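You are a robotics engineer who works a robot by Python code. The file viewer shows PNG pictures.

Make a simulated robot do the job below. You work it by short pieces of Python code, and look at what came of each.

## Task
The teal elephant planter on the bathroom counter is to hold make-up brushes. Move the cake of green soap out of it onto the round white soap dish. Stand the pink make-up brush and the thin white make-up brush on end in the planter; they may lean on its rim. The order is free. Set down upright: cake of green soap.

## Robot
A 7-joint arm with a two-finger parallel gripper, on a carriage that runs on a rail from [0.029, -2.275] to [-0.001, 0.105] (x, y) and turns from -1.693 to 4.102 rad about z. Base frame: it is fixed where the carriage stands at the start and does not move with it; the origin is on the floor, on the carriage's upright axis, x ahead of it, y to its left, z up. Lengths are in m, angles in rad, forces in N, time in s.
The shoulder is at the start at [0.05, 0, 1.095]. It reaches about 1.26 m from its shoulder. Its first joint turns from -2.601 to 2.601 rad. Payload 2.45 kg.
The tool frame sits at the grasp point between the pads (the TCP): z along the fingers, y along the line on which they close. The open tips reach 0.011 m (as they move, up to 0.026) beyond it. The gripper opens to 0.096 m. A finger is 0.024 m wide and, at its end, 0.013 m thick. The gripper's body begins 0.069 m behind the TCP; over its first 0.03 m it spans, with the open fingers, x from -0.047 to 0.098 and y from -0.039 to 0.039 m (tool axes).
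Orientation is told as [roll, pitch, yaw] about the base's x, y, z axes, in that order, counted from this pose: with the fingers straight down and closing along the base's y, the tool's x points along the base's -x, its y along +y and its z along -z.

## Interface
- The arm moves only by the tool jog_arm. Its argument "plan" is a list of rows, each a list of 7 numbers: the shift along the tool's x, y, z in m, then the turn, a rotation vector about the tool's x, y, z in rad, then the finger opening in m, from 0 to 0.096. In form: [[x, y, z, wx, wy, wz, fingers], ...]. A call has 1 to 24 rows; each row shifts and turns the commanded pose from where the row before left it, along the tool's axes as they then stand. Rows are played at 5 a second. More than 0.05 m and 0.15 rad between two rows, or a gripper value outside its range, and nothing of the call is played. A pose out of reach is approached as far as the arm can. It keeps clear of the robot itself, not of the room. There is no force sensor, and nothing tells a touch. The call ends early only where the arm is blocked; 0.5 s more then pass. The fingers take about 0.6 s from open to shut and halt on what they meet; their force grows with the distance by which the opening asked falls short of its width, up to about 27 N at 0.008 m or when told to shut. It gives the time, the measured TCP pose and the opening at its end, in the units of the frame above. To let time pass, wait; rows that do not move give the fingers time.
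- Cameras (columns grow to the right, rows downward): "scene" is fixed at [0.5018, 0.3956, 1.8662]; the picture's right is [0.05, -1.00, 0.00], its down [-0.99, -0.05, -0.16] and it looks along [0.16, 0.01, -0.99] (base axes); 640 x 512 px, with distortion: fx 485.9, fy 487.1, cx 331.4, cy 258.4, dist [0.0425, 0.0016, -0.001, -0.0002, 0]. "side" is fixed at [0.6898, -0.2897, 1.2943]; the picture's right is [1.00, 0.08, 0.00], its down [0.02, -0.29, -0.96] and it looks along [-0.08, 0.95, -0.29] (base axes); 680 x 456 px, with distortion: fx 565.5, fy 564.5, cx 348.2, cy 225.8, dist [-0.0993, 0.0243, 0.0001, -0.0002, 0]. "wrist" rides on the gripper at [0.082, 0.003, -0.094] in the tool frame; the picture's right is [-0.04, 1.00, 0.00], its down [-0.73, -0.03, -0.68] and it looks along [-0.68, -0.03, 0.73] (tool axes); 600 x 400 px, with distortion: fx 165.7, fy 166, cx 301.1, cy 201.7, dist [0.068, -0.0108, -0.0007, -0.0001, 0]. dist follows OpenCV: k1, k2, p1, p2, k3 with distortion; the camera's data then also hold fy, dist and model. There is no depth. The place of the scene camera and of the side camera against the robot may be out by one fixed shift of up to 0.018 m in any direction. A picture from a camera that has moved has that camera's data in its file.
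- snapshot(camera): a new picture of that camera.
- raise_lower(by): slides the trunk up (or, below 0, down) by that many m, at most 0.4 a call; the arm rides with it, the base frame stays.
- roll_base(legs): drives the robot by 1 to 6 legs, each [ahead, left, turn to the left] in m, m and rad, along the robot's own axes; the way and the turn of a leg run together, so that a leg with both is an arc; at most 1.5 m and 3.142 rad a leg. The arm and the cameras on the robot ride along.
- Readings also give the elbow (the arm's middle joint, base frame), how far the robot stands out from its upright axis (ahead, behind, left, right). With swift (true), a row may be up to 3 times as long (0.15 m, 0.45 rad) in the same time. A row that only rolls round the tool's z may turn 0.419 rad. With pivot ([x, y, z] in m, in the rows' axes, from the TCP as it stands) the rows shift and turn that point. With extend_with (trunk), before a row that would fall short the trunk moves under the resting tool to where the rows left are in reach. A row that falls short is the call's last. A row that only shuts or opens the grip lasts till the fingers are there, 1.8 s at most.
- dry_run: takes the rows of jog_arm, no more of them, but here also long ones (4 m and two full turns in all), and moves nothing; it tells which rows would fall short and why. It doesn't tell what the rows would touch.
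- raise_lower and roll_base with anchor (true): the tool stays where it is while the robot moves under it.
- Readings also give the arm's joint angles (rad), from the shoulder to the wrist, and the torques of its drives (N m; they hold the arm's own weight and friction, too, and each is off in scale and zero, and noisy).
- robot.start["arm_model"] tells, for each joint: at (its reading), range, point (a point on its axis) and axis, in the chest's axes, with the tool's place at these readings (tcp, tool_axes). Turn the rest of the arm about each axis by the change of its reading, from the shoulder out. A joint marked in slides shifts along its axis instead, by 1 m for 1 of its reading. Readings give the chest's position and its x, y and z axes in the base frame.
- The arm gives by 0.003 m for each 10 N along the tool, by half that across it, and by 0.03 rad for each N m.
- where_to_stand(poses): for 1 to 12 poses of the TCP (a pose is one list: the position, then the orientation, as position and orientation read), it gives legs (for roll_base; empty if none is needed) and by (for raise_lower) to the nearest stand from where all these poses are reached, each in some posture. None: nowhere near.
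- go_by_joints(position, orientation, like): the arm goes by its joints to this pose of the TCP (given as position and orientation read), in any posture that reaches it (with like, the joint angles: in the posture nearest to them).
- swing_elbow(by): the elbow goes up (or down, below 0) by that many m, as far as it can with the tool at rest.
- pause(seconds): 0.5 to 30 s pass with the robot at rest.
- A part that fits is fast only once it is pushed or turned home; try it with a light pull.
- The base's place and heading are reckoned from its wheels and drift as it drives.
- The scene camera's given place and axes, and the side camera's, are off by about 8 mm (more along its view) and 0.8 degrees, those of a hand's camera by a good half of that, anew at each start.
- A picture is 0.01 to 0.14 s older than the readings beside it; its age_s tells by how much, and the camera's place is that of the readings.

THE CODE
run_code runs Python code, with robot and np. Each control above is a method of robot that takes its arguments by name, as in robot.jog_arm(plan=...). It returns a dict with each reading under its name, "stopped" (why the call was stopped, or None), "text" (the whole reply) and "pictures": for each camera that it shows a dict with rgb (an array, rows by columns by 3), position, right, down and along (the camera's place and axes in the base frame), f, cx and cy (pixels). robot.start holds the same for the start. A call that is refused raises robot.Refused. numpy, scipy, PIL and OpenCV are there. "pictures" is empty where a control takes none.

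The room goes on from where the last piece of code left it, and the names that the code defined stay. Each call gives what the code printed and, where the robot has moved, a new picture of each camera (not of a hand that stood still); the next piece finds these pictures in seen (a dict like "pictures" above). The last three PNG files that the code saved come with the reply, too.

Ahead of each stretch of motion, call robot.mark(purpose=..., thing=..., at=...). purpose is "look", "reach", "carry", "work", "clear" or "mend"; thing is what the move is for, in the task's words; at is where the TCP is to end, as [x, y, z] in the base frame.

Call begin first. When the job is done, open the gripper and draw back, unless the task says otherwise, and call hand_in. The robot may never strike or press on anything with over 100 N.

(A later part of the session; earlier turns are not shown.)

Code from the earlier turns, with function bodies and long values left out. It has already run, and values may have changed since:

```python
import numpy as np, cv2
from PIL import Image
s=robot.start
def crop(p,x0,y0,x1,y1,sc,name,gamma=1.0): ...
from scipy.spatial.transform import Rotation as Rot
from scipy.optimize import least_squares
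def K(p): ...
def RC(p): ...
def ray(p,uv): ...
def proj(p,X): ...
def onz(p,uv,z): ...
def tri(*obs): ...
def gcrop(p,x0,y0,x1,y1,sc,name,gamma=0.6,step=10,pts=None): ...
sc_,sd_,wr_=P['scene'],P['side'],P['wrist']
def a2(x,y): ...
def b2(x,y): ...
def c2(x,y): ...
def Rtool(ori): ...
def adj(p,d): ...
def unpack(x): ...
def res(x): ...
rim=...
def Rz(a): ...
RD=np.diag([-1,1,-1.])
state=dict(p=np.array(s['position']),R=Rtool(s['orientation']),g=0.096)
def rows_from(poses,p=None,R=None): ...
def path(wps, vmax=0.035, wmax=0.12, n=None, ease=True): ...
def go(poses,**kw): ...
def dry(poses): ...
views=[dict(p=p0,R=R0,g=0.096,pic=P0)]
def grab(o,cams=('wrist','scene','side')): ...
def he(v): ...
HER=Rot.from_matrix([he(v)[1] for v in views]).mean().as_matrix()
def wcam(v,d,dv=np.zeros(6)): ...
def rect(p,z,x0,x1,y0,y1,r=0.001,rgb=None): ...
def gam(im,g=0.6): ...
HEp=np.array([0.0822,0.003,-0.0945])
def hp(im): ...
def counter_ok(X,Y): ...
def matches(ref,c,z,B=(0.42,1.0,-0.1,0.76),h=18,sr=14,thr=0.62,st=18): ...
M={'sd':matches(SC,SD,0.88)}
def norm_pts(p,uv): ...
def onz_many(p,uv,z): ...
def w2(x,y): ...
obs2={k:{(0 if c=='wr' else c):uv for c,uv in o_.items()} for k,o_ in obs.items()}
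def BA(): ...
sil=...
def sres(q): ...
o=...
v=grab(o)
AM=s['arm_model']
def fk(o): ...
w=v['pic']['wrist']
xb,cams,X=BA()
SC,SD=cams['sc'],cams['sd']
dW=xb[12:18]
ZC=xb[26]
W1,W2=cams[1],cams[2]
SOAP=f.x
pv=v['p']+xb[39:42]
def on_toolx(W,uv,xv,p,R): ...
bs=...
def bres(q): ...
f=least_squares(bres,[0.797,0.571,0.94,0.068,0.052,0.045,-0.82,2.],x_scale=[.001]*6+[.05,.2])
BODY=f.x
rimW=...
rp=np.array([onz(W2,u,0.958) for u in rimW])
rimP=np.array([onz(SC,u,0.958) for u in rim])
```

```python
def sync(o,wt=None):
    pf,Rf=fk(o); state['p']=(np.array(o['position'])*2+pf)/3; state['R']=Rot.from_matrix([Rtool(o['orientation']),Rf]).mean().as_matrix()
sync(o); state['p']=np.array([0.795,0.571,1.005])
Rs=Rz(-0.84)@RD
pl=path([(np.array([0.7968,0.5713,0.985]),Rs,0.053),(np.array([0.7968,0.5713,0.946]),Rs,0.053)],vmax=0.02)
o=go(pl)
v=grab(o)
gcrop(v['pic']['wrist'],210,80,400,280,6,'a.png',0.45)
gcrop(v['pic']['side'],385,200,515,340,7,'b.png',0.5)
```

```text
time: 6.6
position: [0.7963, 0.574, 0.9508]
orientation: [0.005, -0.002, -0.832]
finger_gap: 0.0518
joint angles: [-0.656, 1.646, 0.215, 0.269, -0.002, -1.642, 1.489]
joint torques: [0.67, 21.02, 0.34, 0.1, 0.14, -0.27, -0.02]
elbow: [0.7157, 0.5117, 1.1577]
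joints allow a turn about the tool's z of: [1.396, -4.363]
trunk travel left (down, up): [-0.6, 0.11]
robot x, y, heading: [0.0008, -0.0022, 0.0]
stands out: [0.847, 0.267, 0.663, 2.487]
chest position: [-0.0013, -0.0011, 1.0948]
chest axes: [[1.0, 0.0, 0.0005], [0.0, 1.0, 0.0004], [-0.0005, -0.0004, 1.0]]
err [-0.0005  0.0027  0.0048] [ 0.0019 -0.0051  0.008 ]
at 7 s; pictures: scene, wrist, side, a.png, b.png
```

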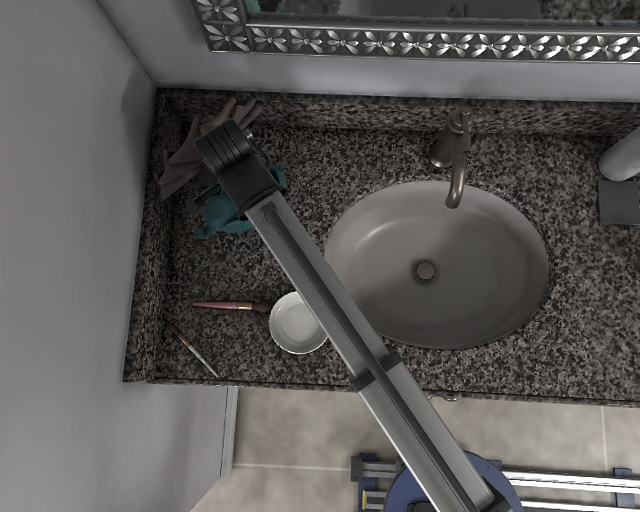

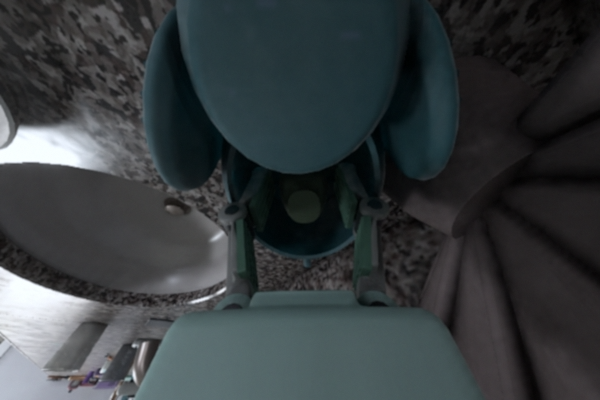

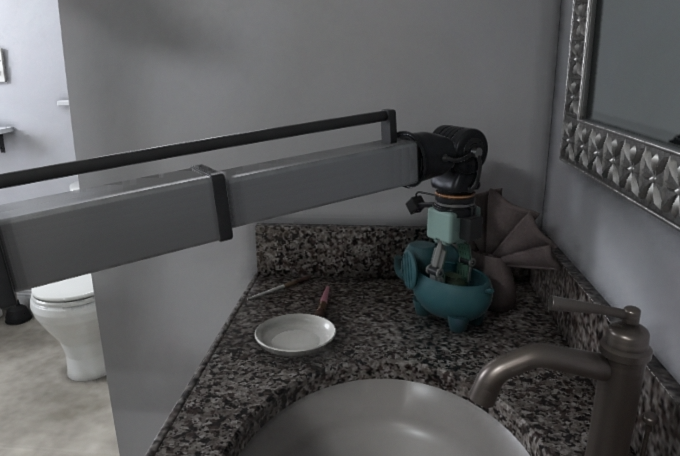

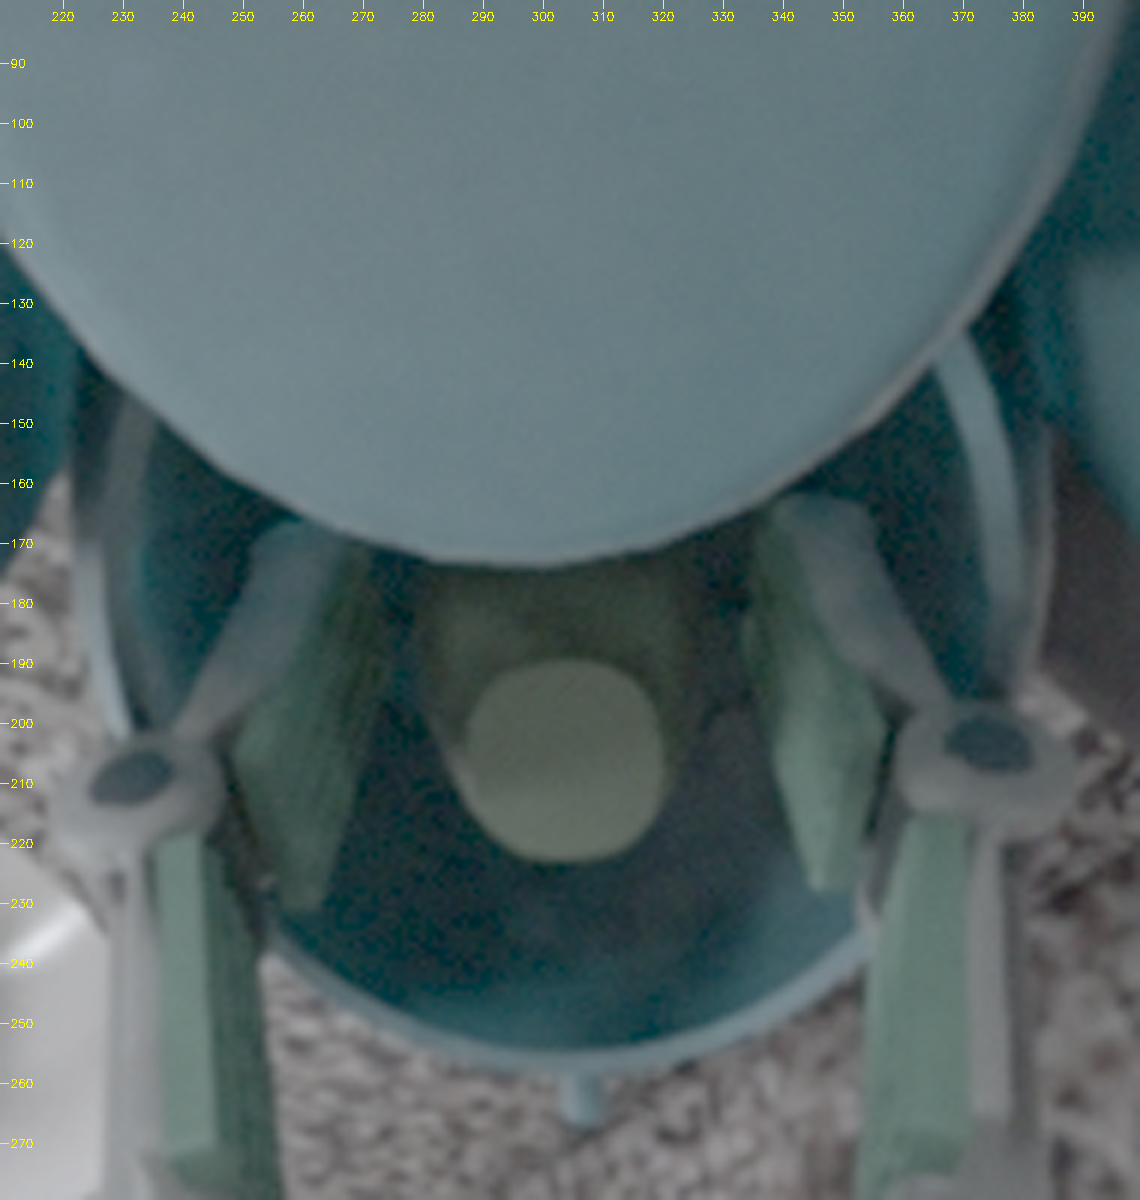

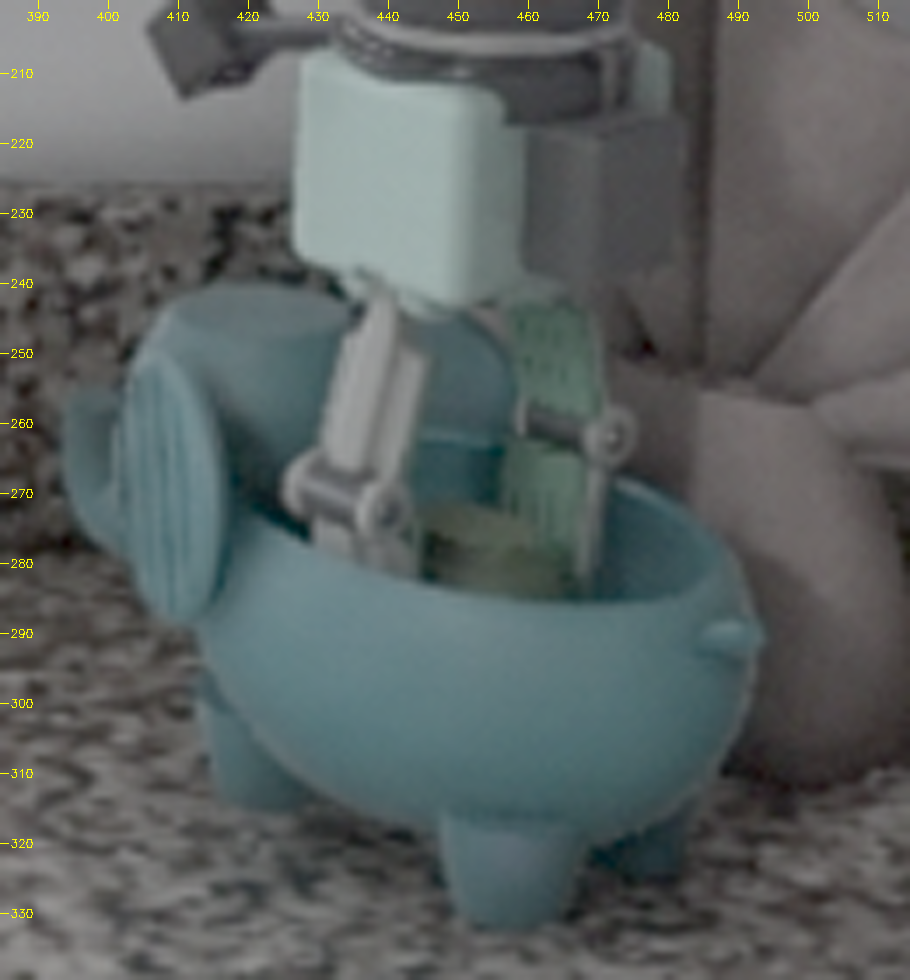

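```python
pg=np.array([0.7968,0.5718,0.9535])
o=go([(pg,Rs,0.049),(pg,Rs,0.030)])
v=grab(o)
gcrop(v['pic']['wrist'],210,80,400,280,6,'a.png',0.45)
gcrop(v['pic']['side'],385,200,515,340,7,'b.png',0.5)
```

```text
time: 7.7
position: [0.7958, 0.5743, 0.9529]
orientation: [0.004, -0.001, -0.837]
finger_gap: 0.0356
joint angles: [-0.656, 1.651, 0.213, 0.269, -0.002, -1.648, 1.492]
joint torques: [0.78, 29.72, 2.97, 2.8, 0.05, 0.12, -0.02]
elbow: [0.7153, 0.514, 1.164]
joints allow a turn about the tool's z of: [1.396, -4.363]
trunk travel left (down, up): [-0.6, 0.11]
robot x, y, heading: [0.0008, -0.0022, 0.0]
stands out: [0.846, 0.267, 0.664, 2.487]
chest position: [-0.0007, -0.0007, 1.0948]
chest axes: [[1.0, 0.0, -0.0001], [0.0, 1.0, -0.0001], [0.0001, 0.0001, 1.0]]
err [-0.001   0.0025 -0.0006] [ 0.0019 -0.0036  0.003 ]
at 8 s; pictures: scene, wrist, side, a.png, b.png
```

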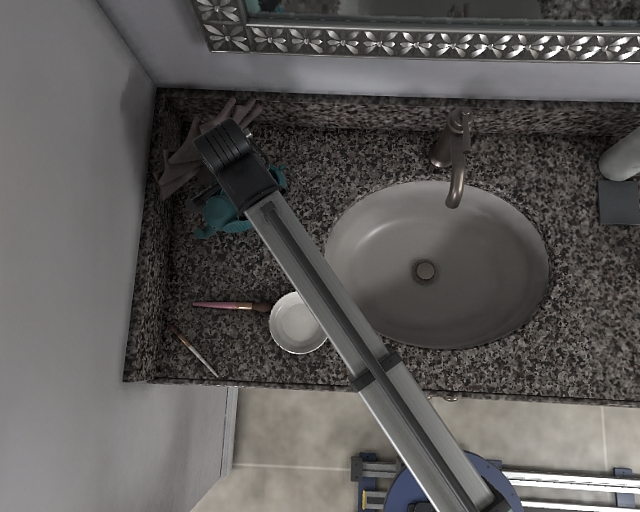

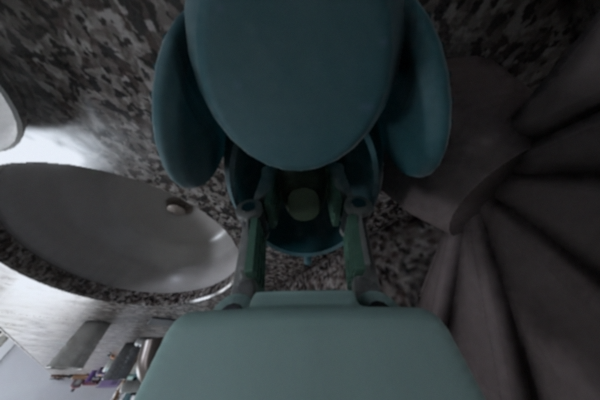

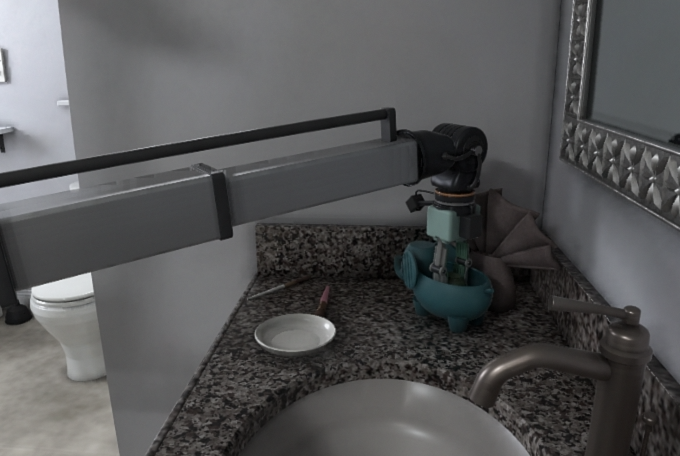

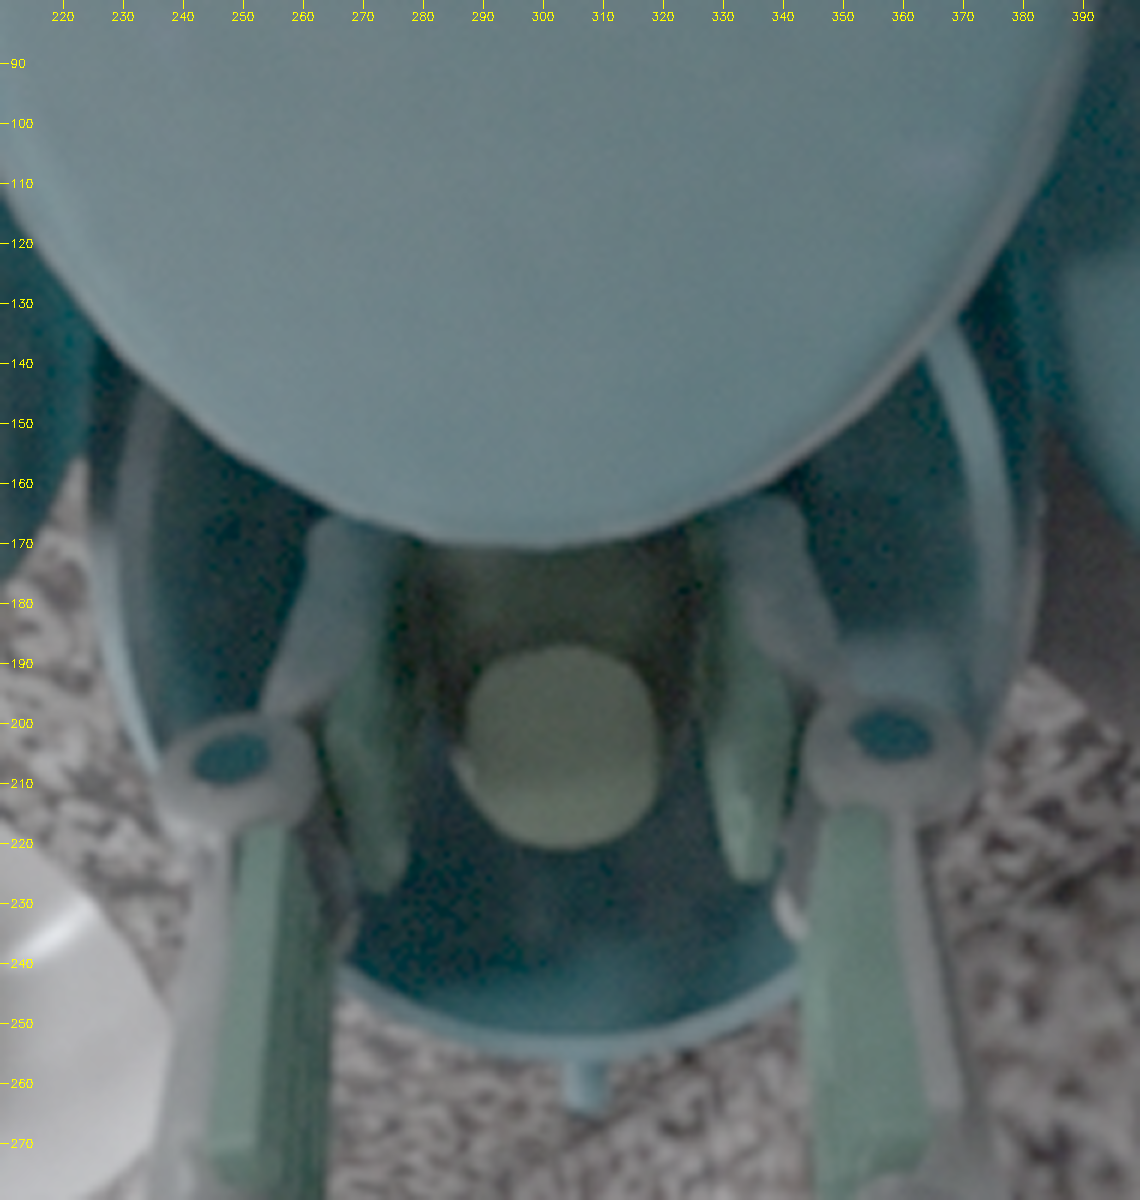

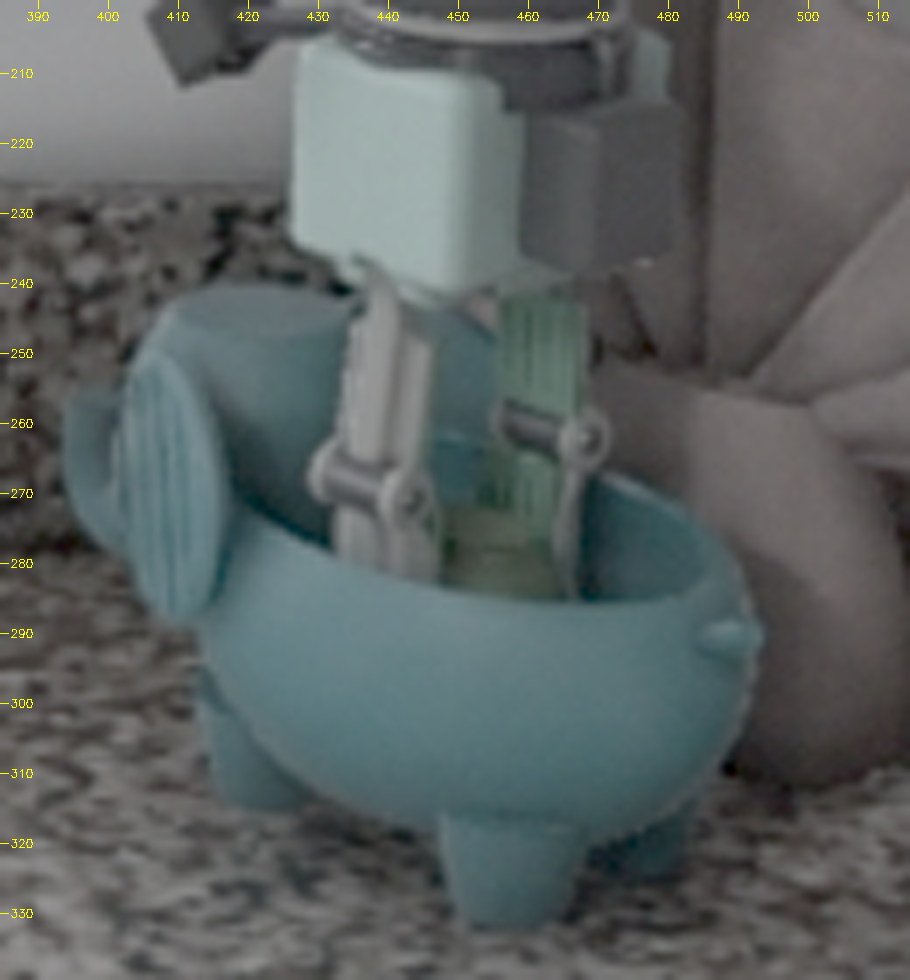

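```python
robot.mark(purpose='carry',thing='cake of green soap',at=[0.553,0.461,0.925])
vgrasp=v
o=go(path([(np.array([0.7985,0.569,1.01]),Rs,0.029),(np.array([0.795,0.566,1.05]),Rs,0.029),(np.array([0.775,0.556,1.07]),Rz(-0.89)@RD,0.029)],vmax=0.03))
v=grab(o); W5=wcam(v,dW)
gcrop(v['pic']['wrist'],240,50,420,230,6,'a.png',0.45)
gcrop(v['pic']['side'],385,170,515,340,7,'b.png',0.5)
```

```text
time: 9.7
position: [0.7743, 0.5569, 1.0681]
orientation: [0.007, -0.002, -0.89]
finger_gap: 0.0292
joint angles: [-0.656, 1.777, 0.209, 0.264, -0.002, -1.77, 1.545]
joint torques: [0.38, 29.21, 7.3, 5.81, 0.07, -0.03, -0.01]
elbow: [0.6948, 0.4986, 1.2652]
joints allow a turn about the tool's z of: [1.396, -4.538]
trunk travel left (down, up): [-0.6, 0.11]
robot x, y, heading: [0.0008, -0.0022, 0.0]
stands out: [0.826, 0.267, 0.65, 2.487]
chest position: [-0.0008, -0.0007, 1.0948]
chest axes: [[1.0, 0.0, 0.0], [0.0, 1.0, 0.0], [0.0, 0.0, 1.0]]
err [-0.0007  0.0009 -0.0019] [ 0.0029 -0.0067  0.    ]
at 10 s; pictures: scene, wrist, side, a.png, b.png
```

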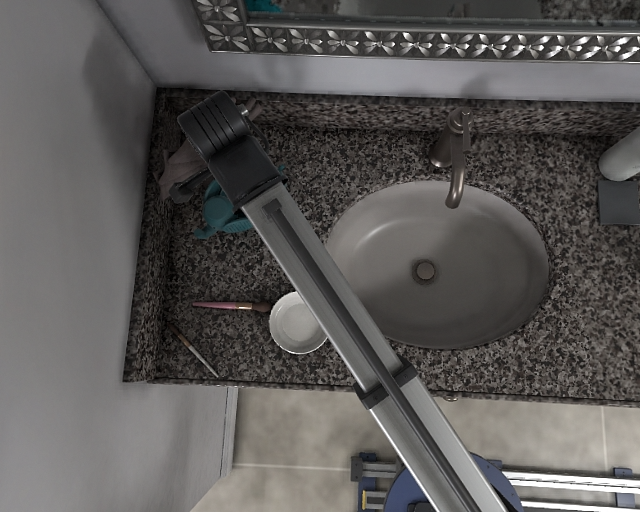

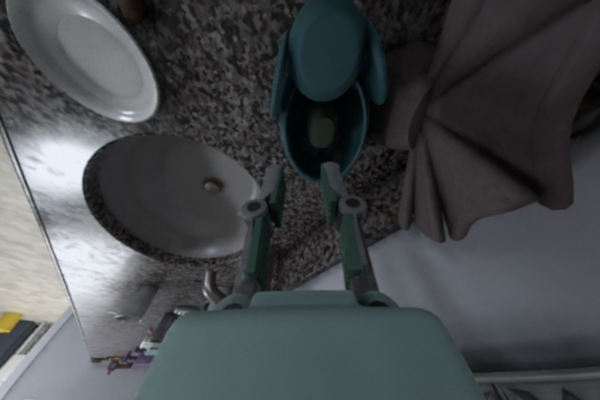

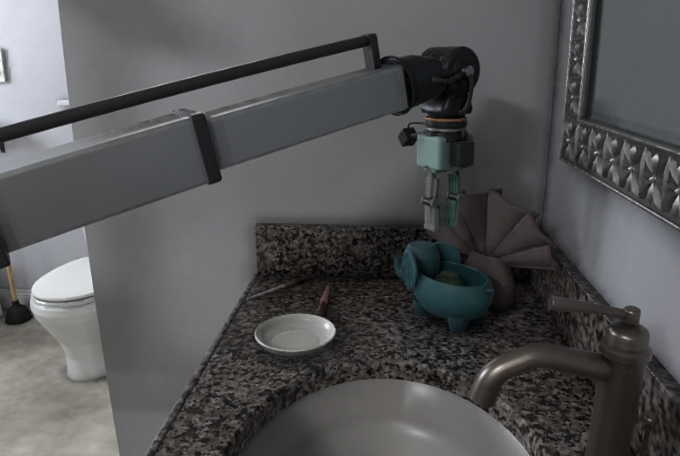

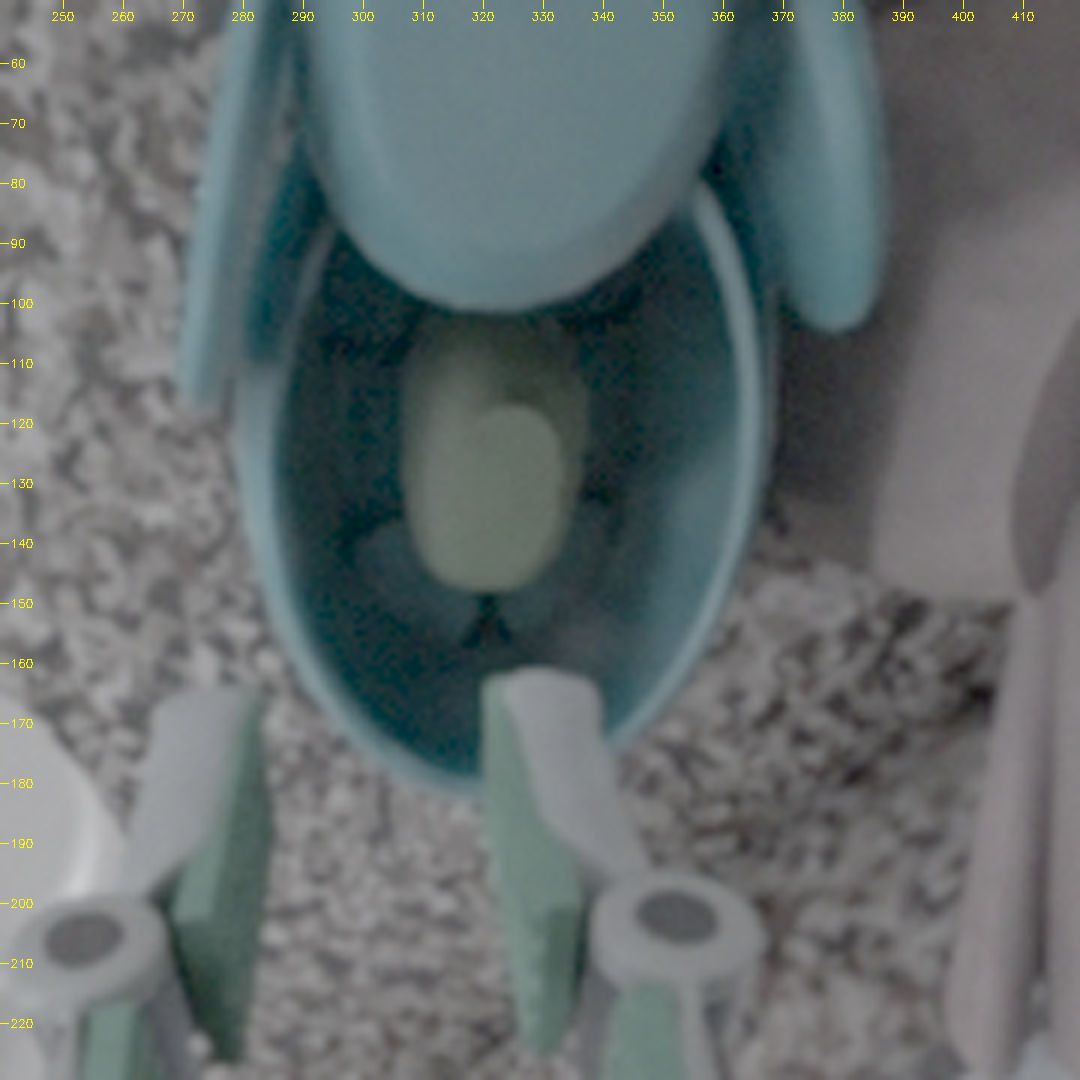

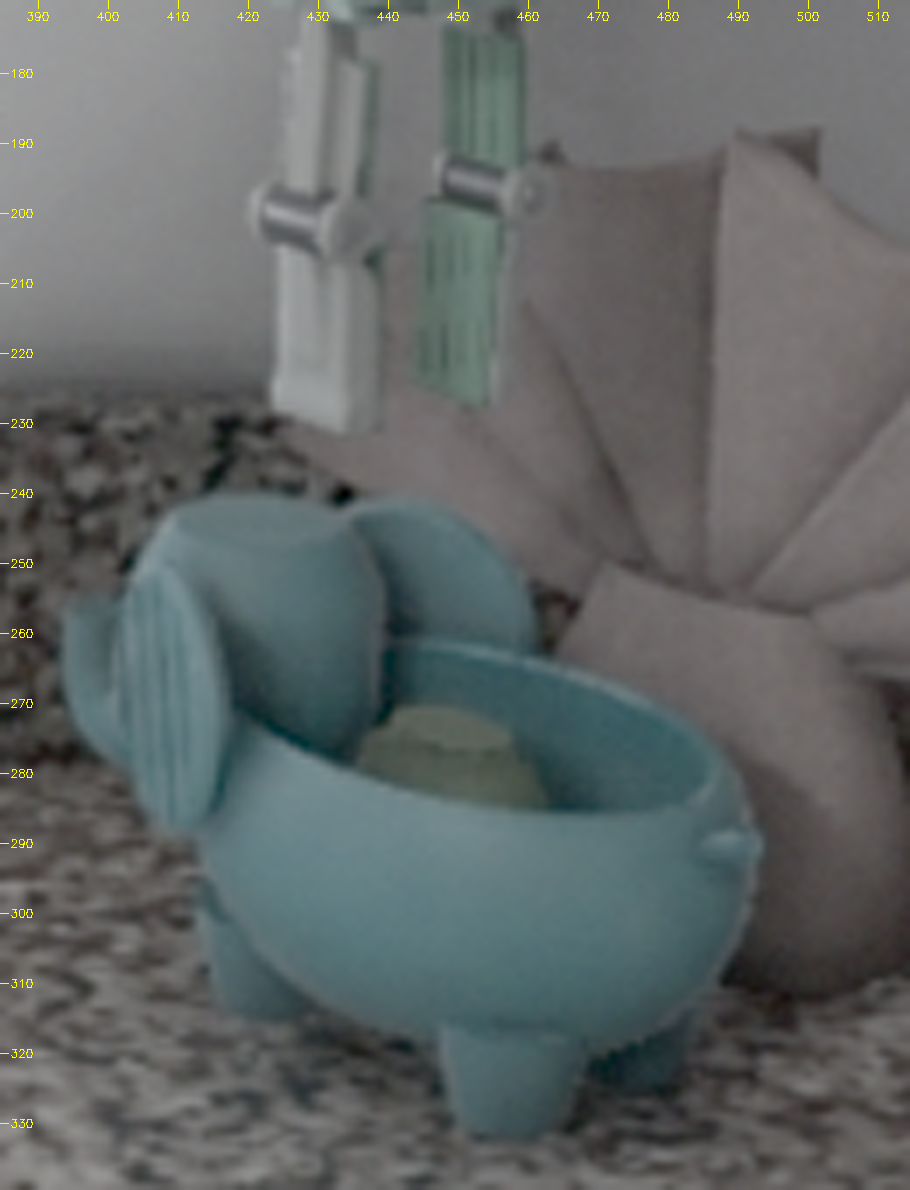

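```python
for i in (3,4,5):
    M[i]=matches(SC,wcam(views[i],dW),ZC); print(len(M[i]))
obs2['tail'][3]=(306.5,264); obs2['tail'][4]=(306.7,261.5)
xb,cams,X=BA(); SC,SD=cams['sc'],cams['sd']; dW=xb[12:18]; ZC=xb[26]
SDn=dict(SD); SDn['rgb']=v['pic']['side']['rgb']
print(tri((cams[5],(322,131.5)),(SD,(449.3,273.6))))
im=np.hstack([rect(c,0.956,0.74,0.86,0.51,0.63,r=0.0003)[0] for c in (cams[2],cams[3],cams[5])])
im2=np.hstack([rect(c,0.93,0.74,0.86,0.51,0.63,r=0.0003)[0] for c in (cams[2],cams[3],cams[5])])
im=gam(np.vstack([im,im2]),0.4).copy()
for k in range(3):
    for j in range(2): cv2.drawMarker(im,(int((0.63-0.571)/0.0003)+k*im.shape[1]//3,int((0.86-0.797)/0.0003)+j*im.shape[0]//2),(255,0,0),0,12,1)
Image.fromarray(im).save('a.png')
a=cv2.resize(gam(sd_['rgb'][255:300,425:480],.5),None,fx=12,fy=12,interpolation=cv2.INTER_CUBIC); b=cv2.resize(gam(SDn['rgb'][255:300,425:480],.5),None,fx=12,fy=12,interpolation=cv2.INTER_CUBIC)
Image.fromarray(np.vstack([a,b])).save('b.png')
```

```text
44
42
129
cost 214.5349761931389 1917
[ 0.0029 -0.0139 -0.0041  0.0157 -0.0202  0.0087]
[ 0.0052 -0.0134  0.0038  0.0047 -0.0011 -0.0006]
[-0.0052 -0.0012  0.0058 -0.0032  0.0034  0.0041]
[ 0.0114  0.049   0.05    0.0107 -0.0324  0.0029 -0.011  -0.0001  0.8784]
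[[-0.0017  0.0005  0.0001 -0.0004 -0.0027 -0.0012]
 [ 0.0004 -0.0005 -0.0001  0.0001  0.0013  0.0007]
 [ 0.001   0.0015  0.0008  0.0003 -0.001   0.0002]
 [-0.0005 -0.0002 -0.001  -0.0004  0.0012  0.0002]
 [-0.0006 -0.0006 -0.0001  0.0006 -0.0001  0.0002]
 [ 0.001   0.      0.0001  0.0007  0.0003  0.0004]]
wt [0.4392 0.6158 0.8803] {'sc': [0.0, 0.1], 'sd': [0.1, -0.0]}
wf [0.4956 0.6774 0.8836] {'sc': [-0.1, -1.0], 'sd': [-0.9, 0.1]}
pe [0.5782 0.6821 0.8842] {'sc': [-0.0, -0.1], 'sd': [-0.1, 0.0]}
dish [0.554  0.4612 0.8997] {'sc': [-0.0, -0.1], 'sd': [-0.1, 0.0]}
tail [0.8512 0.5134 0.9568] {'sc': [0.2, -0.8], 'sd': [-0.2, -1.0], 0: [0.4, 0.5], 1: [-0.7, 0.9], 2: [-0.3, 0.4], 3: [-0.2, -0.7], 4: [0.3, -0.8]}
soap [0.7979 0.5723 0.9564] {'sc': [-1.0, -0.0], 'sd': [-0.0, 0.3], 0: [0.0, -0.4], 1: [-1.7, 0.3], 2: [1.2, 0.2]}
trunk [0.7092 0.6654 0.9524] {'sc': [0.0, 0.2], 'sd': [0.2, -0.0]}
head [0.7483 0.6219 0.9919] {'sc': [0.0, -1.0], 'sd': [-0.8, 0.1]}
cornerTop [0.4289 0.7563 0.9813] {'sc': [0.1, 0.3], 'sd': [0.4, -0.0]}
(array([0.7929, 0.575 , 0.9568]), [0.0008, 0.0008])
at 10 s; pictures: a.png, b.png
```

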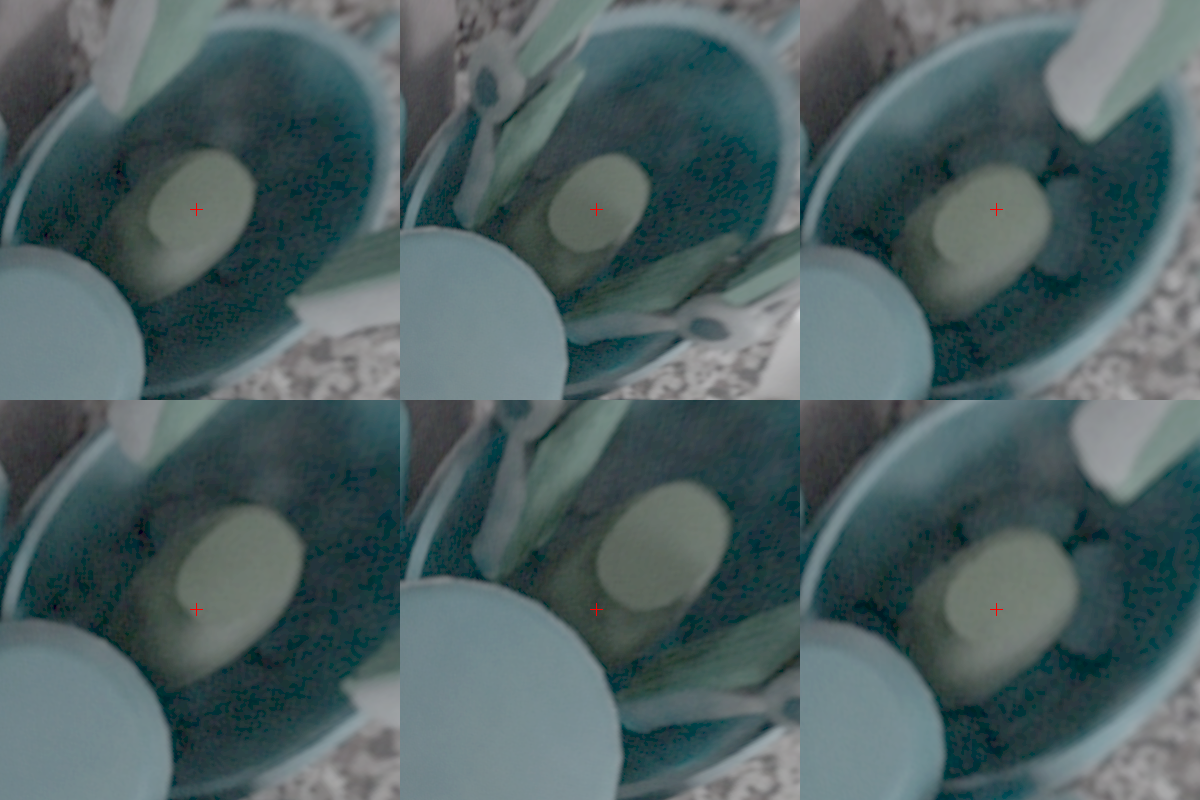

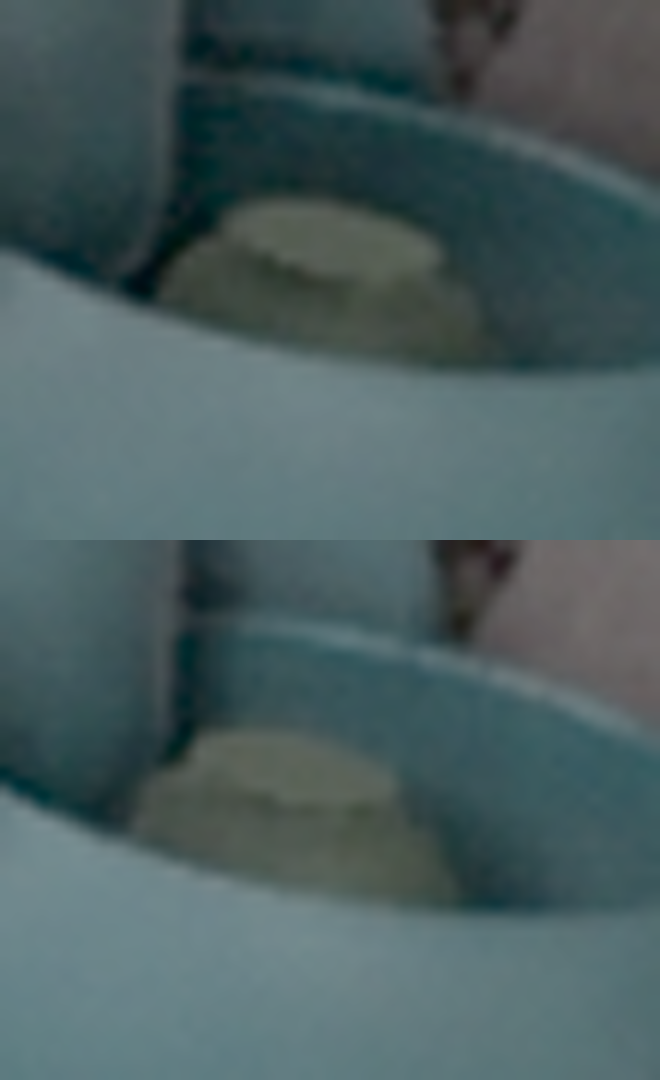

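```python
def avg(cam,n=6):
    return np.mean([robot.snapshot(camera=cam)['pictures'][cam]['rgb'].astype(np.float32) for _ in range(n)],0)
w5=avg('wrist',8); print(np.abs(w5-views[5]['pic']['wrist']['rgb']).mean())
def enh(im,lo=2,hi=70):
    g=im.astype(np.float32); g=g[...,1]*.5+g[...,2]*.3+g[...,0]*.2
    g=cv2.GaussianBlur(g,(0,0),1.5)
    return (255*np.clip((g-lo)/(hi-lo),0,1)**0.6).astype(np.uint8)
# planter frame: u toward tail, v toward far side
PC=np.array([0.7978,0.5712]); ang=-0.835; U=np.array([np.cos(ang),np.sin(ang),0]); V=np.array([-np.sin(ang),np.cos(ang),0])
def prect(p,z,rgb=None,hu=0.07,hv=0.055,r=0.0003):
    us=np.arange(-hu,hu,r); vs=np.arange(-hv,hv,r); UU,VV=np.meshgrid(us,vs,indexing='ij')
    G=np.r_[PC,z]+UU.reshape(-1,1)*U+VV.reshape(-1,1)*V
    uv=proj(p,G).reshape(*UU.shape,2).astype(np.float32)
    return cv2.remap((p['rgb'] if rgb is None else rgb),uv[...,0],uv[...,1],cv2.INTER_CUBIC)
def grid(im,hu=0.07,hv=0.055,r=0.0003):
    im=np.dstack([im]*3).copy() if im.ndim==2 else im.copy()
    for a in np.arange(-0.06,0.061,0.02):
        for b in np.arange(-0.04,0.041,0.02): cv2.circle(im,(int((b+hv)/r),int((a+hu)/r)),1,(255,0,0),-1)
    return im
rowsI=[]
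for z in (0.90,0.912,0.924):
    rowsI.append(np.hstack([grid(enh(prect(c,z,rgb),2,hi)) for c,rgb,hi in ((SC,None,60),(cams[1],None,50),(cams[5],w5,45),(cams[2],None,35))]))
Image.fromarray(np.vstack(rowsI)).save('a.png')
```

```text
4.62383
at 10 s; pictures: a.png
```

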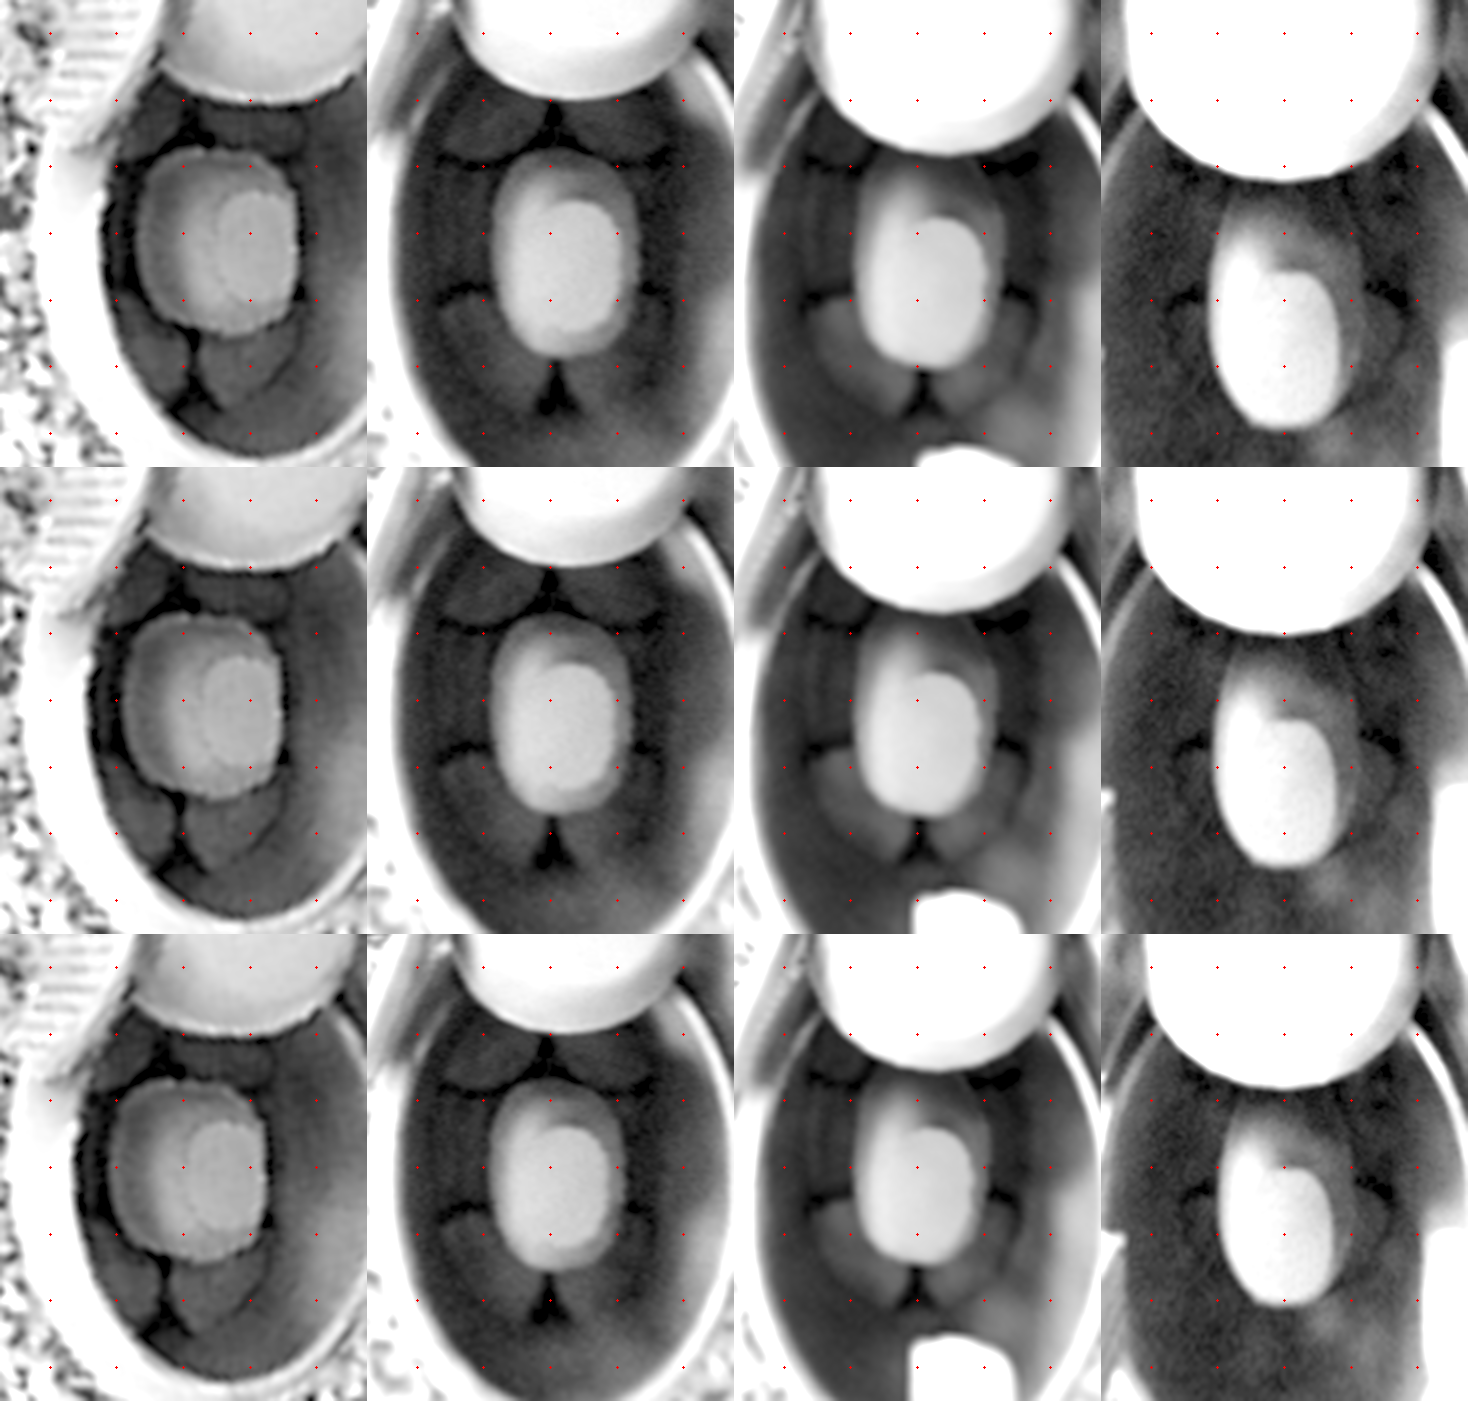

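```python
_path=path
def path(wps,**kw):
    ps=_path(wps,**kw); g0=state['g']; gN=ps[-1][2]; out=[]; cur=g0
    for i,(p,R,g) in enumerate(ps):
        if abs(g-gN)<1e-6 or abs(g-gN)<0.0035 and abs(gN-cur)>1e-6 and abs(g-cur)>0.001: g=gN
        elif abs(g-cur)<0.0035: g=cur
        cur=g; out.append((p,R,g))
    d=np.abs(np.diff([g0]+[q[2] for q in out])); assert all((d<1e-9)|(d>=0.003)),d
    return out
robot.mark(purpose='mend',thing='cake of green soap',at=[0.7945,0.575,0.946])
Rs=Rz(-0.865)@RD
pl=path([(np.array([0.7915,0.5715,1.035]),Rs,0.046),(np.array([0.795,0.574,0.988]),Rs,0.046)],vmax=0.025)
print([round(q[2],4) for q in pl])
o=go(pl)
v=grab(o); Wn=wcam(v,dW)
gcrop(v['pic']['wrist'],230,100,380,250,7,'a.png',0.45)
print(fk(o)[0])
Image.fromarray(np.hstack([grid(enh(prect(Wn,z),2,60)) for z in (0.956,0.93)])).save('b.png')
```

```text
[0.0329, 0.0408, 0.046, 0.046, 0.046, 0.046]
time: 11.3
position: [0.796, 0.5746, 0.9871]
orientation: [0.004, 0.0, -0.865]
finger_gap: 0.0459
joint angles: [-0.656, 1.686, 0.218, 0.269, -0.002, -1.681, 1.52]
joint torques: [0.68, 29.28, 4.12, 3.51, 0.11, 0.19, 0.0]
elbow: [0.7158, 0.5123, 1.1935]
joints allow a turn about the tool's z of: [1.396, -4.538]
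trunk travel left (down, up): [-0.6, 0.11]
robot x, y, heading: [0.0008, -0.0022, 0.0]
stands out: [0.847, 0.267, 0.666, 2.487]
chest position: [-0.0008, -0.0007, 1.0948]
chest axes: [[1.0, 0.0, 0.0], [0.0, 1.0, 0.0], [0.0, 0.0, 1.0]]
err [ 0.001   0.0006 -0.0009] [ 0.0026 -0.003   0.    ]
[0.7958 0.5735 0.9871]
at 11 s; pictures: scene, wrist, side, a.png, b.png
```

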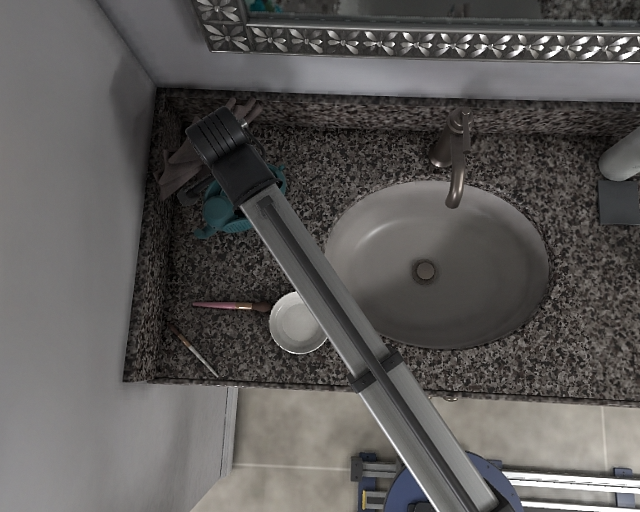

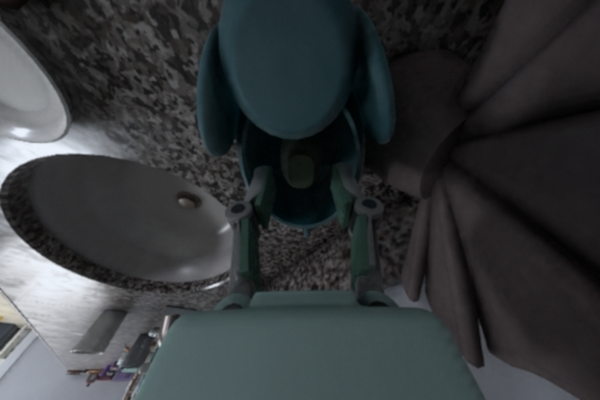

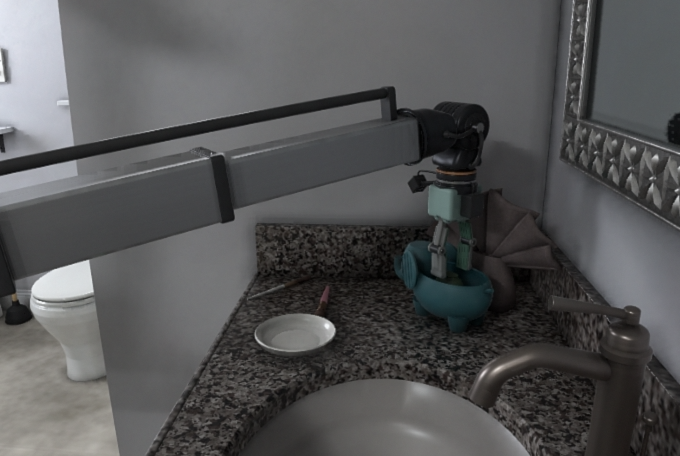

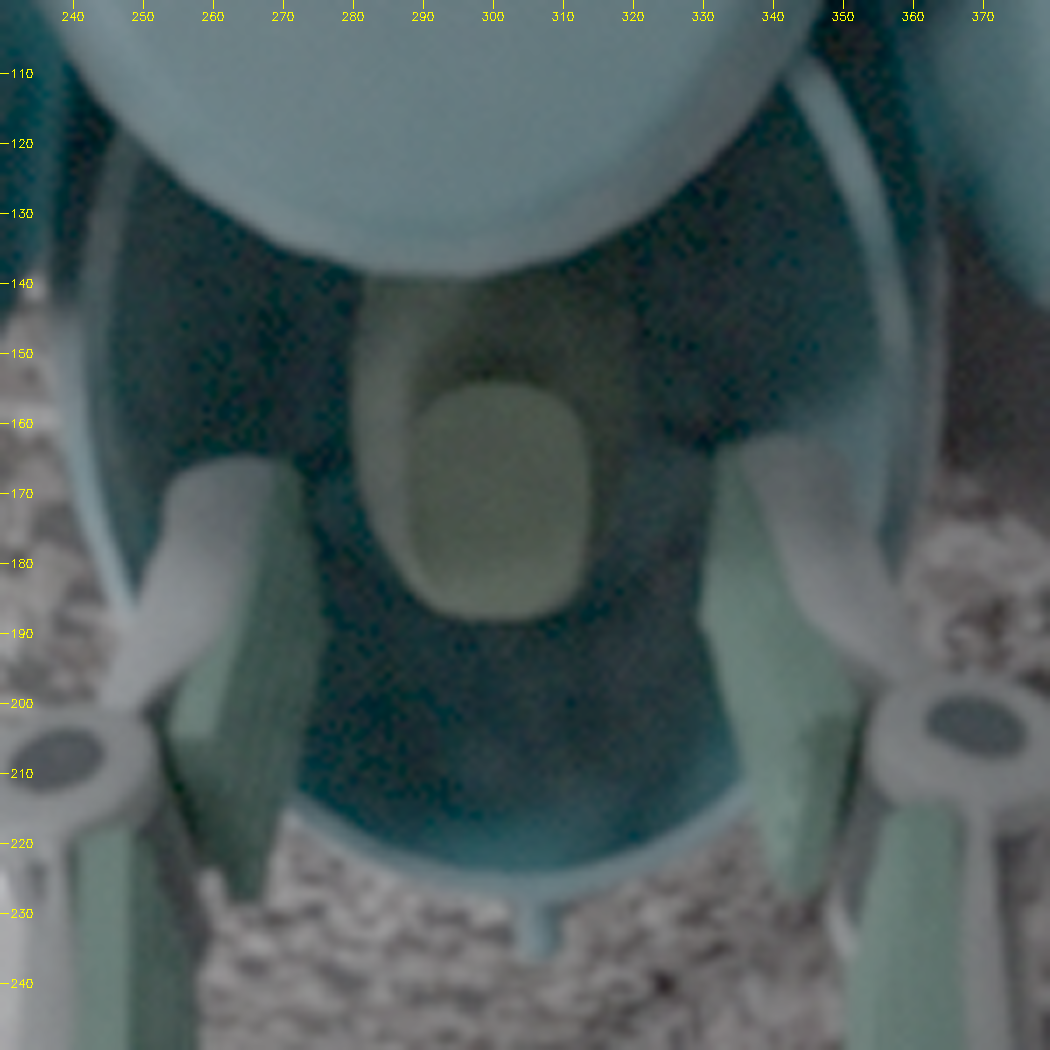

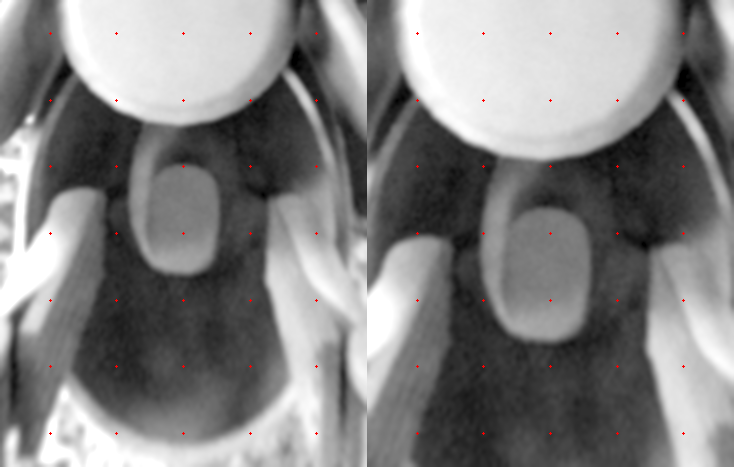

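```python
pg=state['p']-0.0013*V-0.001*U; pg[2]=0.9475
o=go(path([(pg,Rs,0.046)],vmax=0.014))
v=grab(o)
gcrop(v['pic']['wrist'],230,130,380,280,7,'a.png',0.45)
```

```text
time: 12.8
position: [0.7935, 0.5746, 0.9468]
orientation: [0.003, 0.0, -0.865]
finger_gap: 0.0459
joint angles: [-0.658, 1.644, 0.215, 0.267, -0.002, -1.639, 1.522]
joint torques: [1.29, 28.72, 1.76, 1.69, 0.04, 0.04, -0.05]
elbow: [0.7135, 0.513, 1.156]
joints allow a turn about the tool's z of: [1.396, -4.538]
trunk travel left (down, up): [-0.6, 0.11]
robot x, y, heading: [0.0008, -0.0022, 0.0]
stands out: [0.845, 0.267, 0.666, 2.487]
chest position: [-0.0008, -0.0007, 1.0948]
chest axes: [[1.0, 0.0, 0.0], [0.0, 1.0, 0.0], [0.0, 0.0, 1.0]]
err [ 0.0001  0.0007 -0.0007] [ 0.0019 -0.0023  0.    ]
at 13 s; pictures: scene, wrist, side, a.png
```

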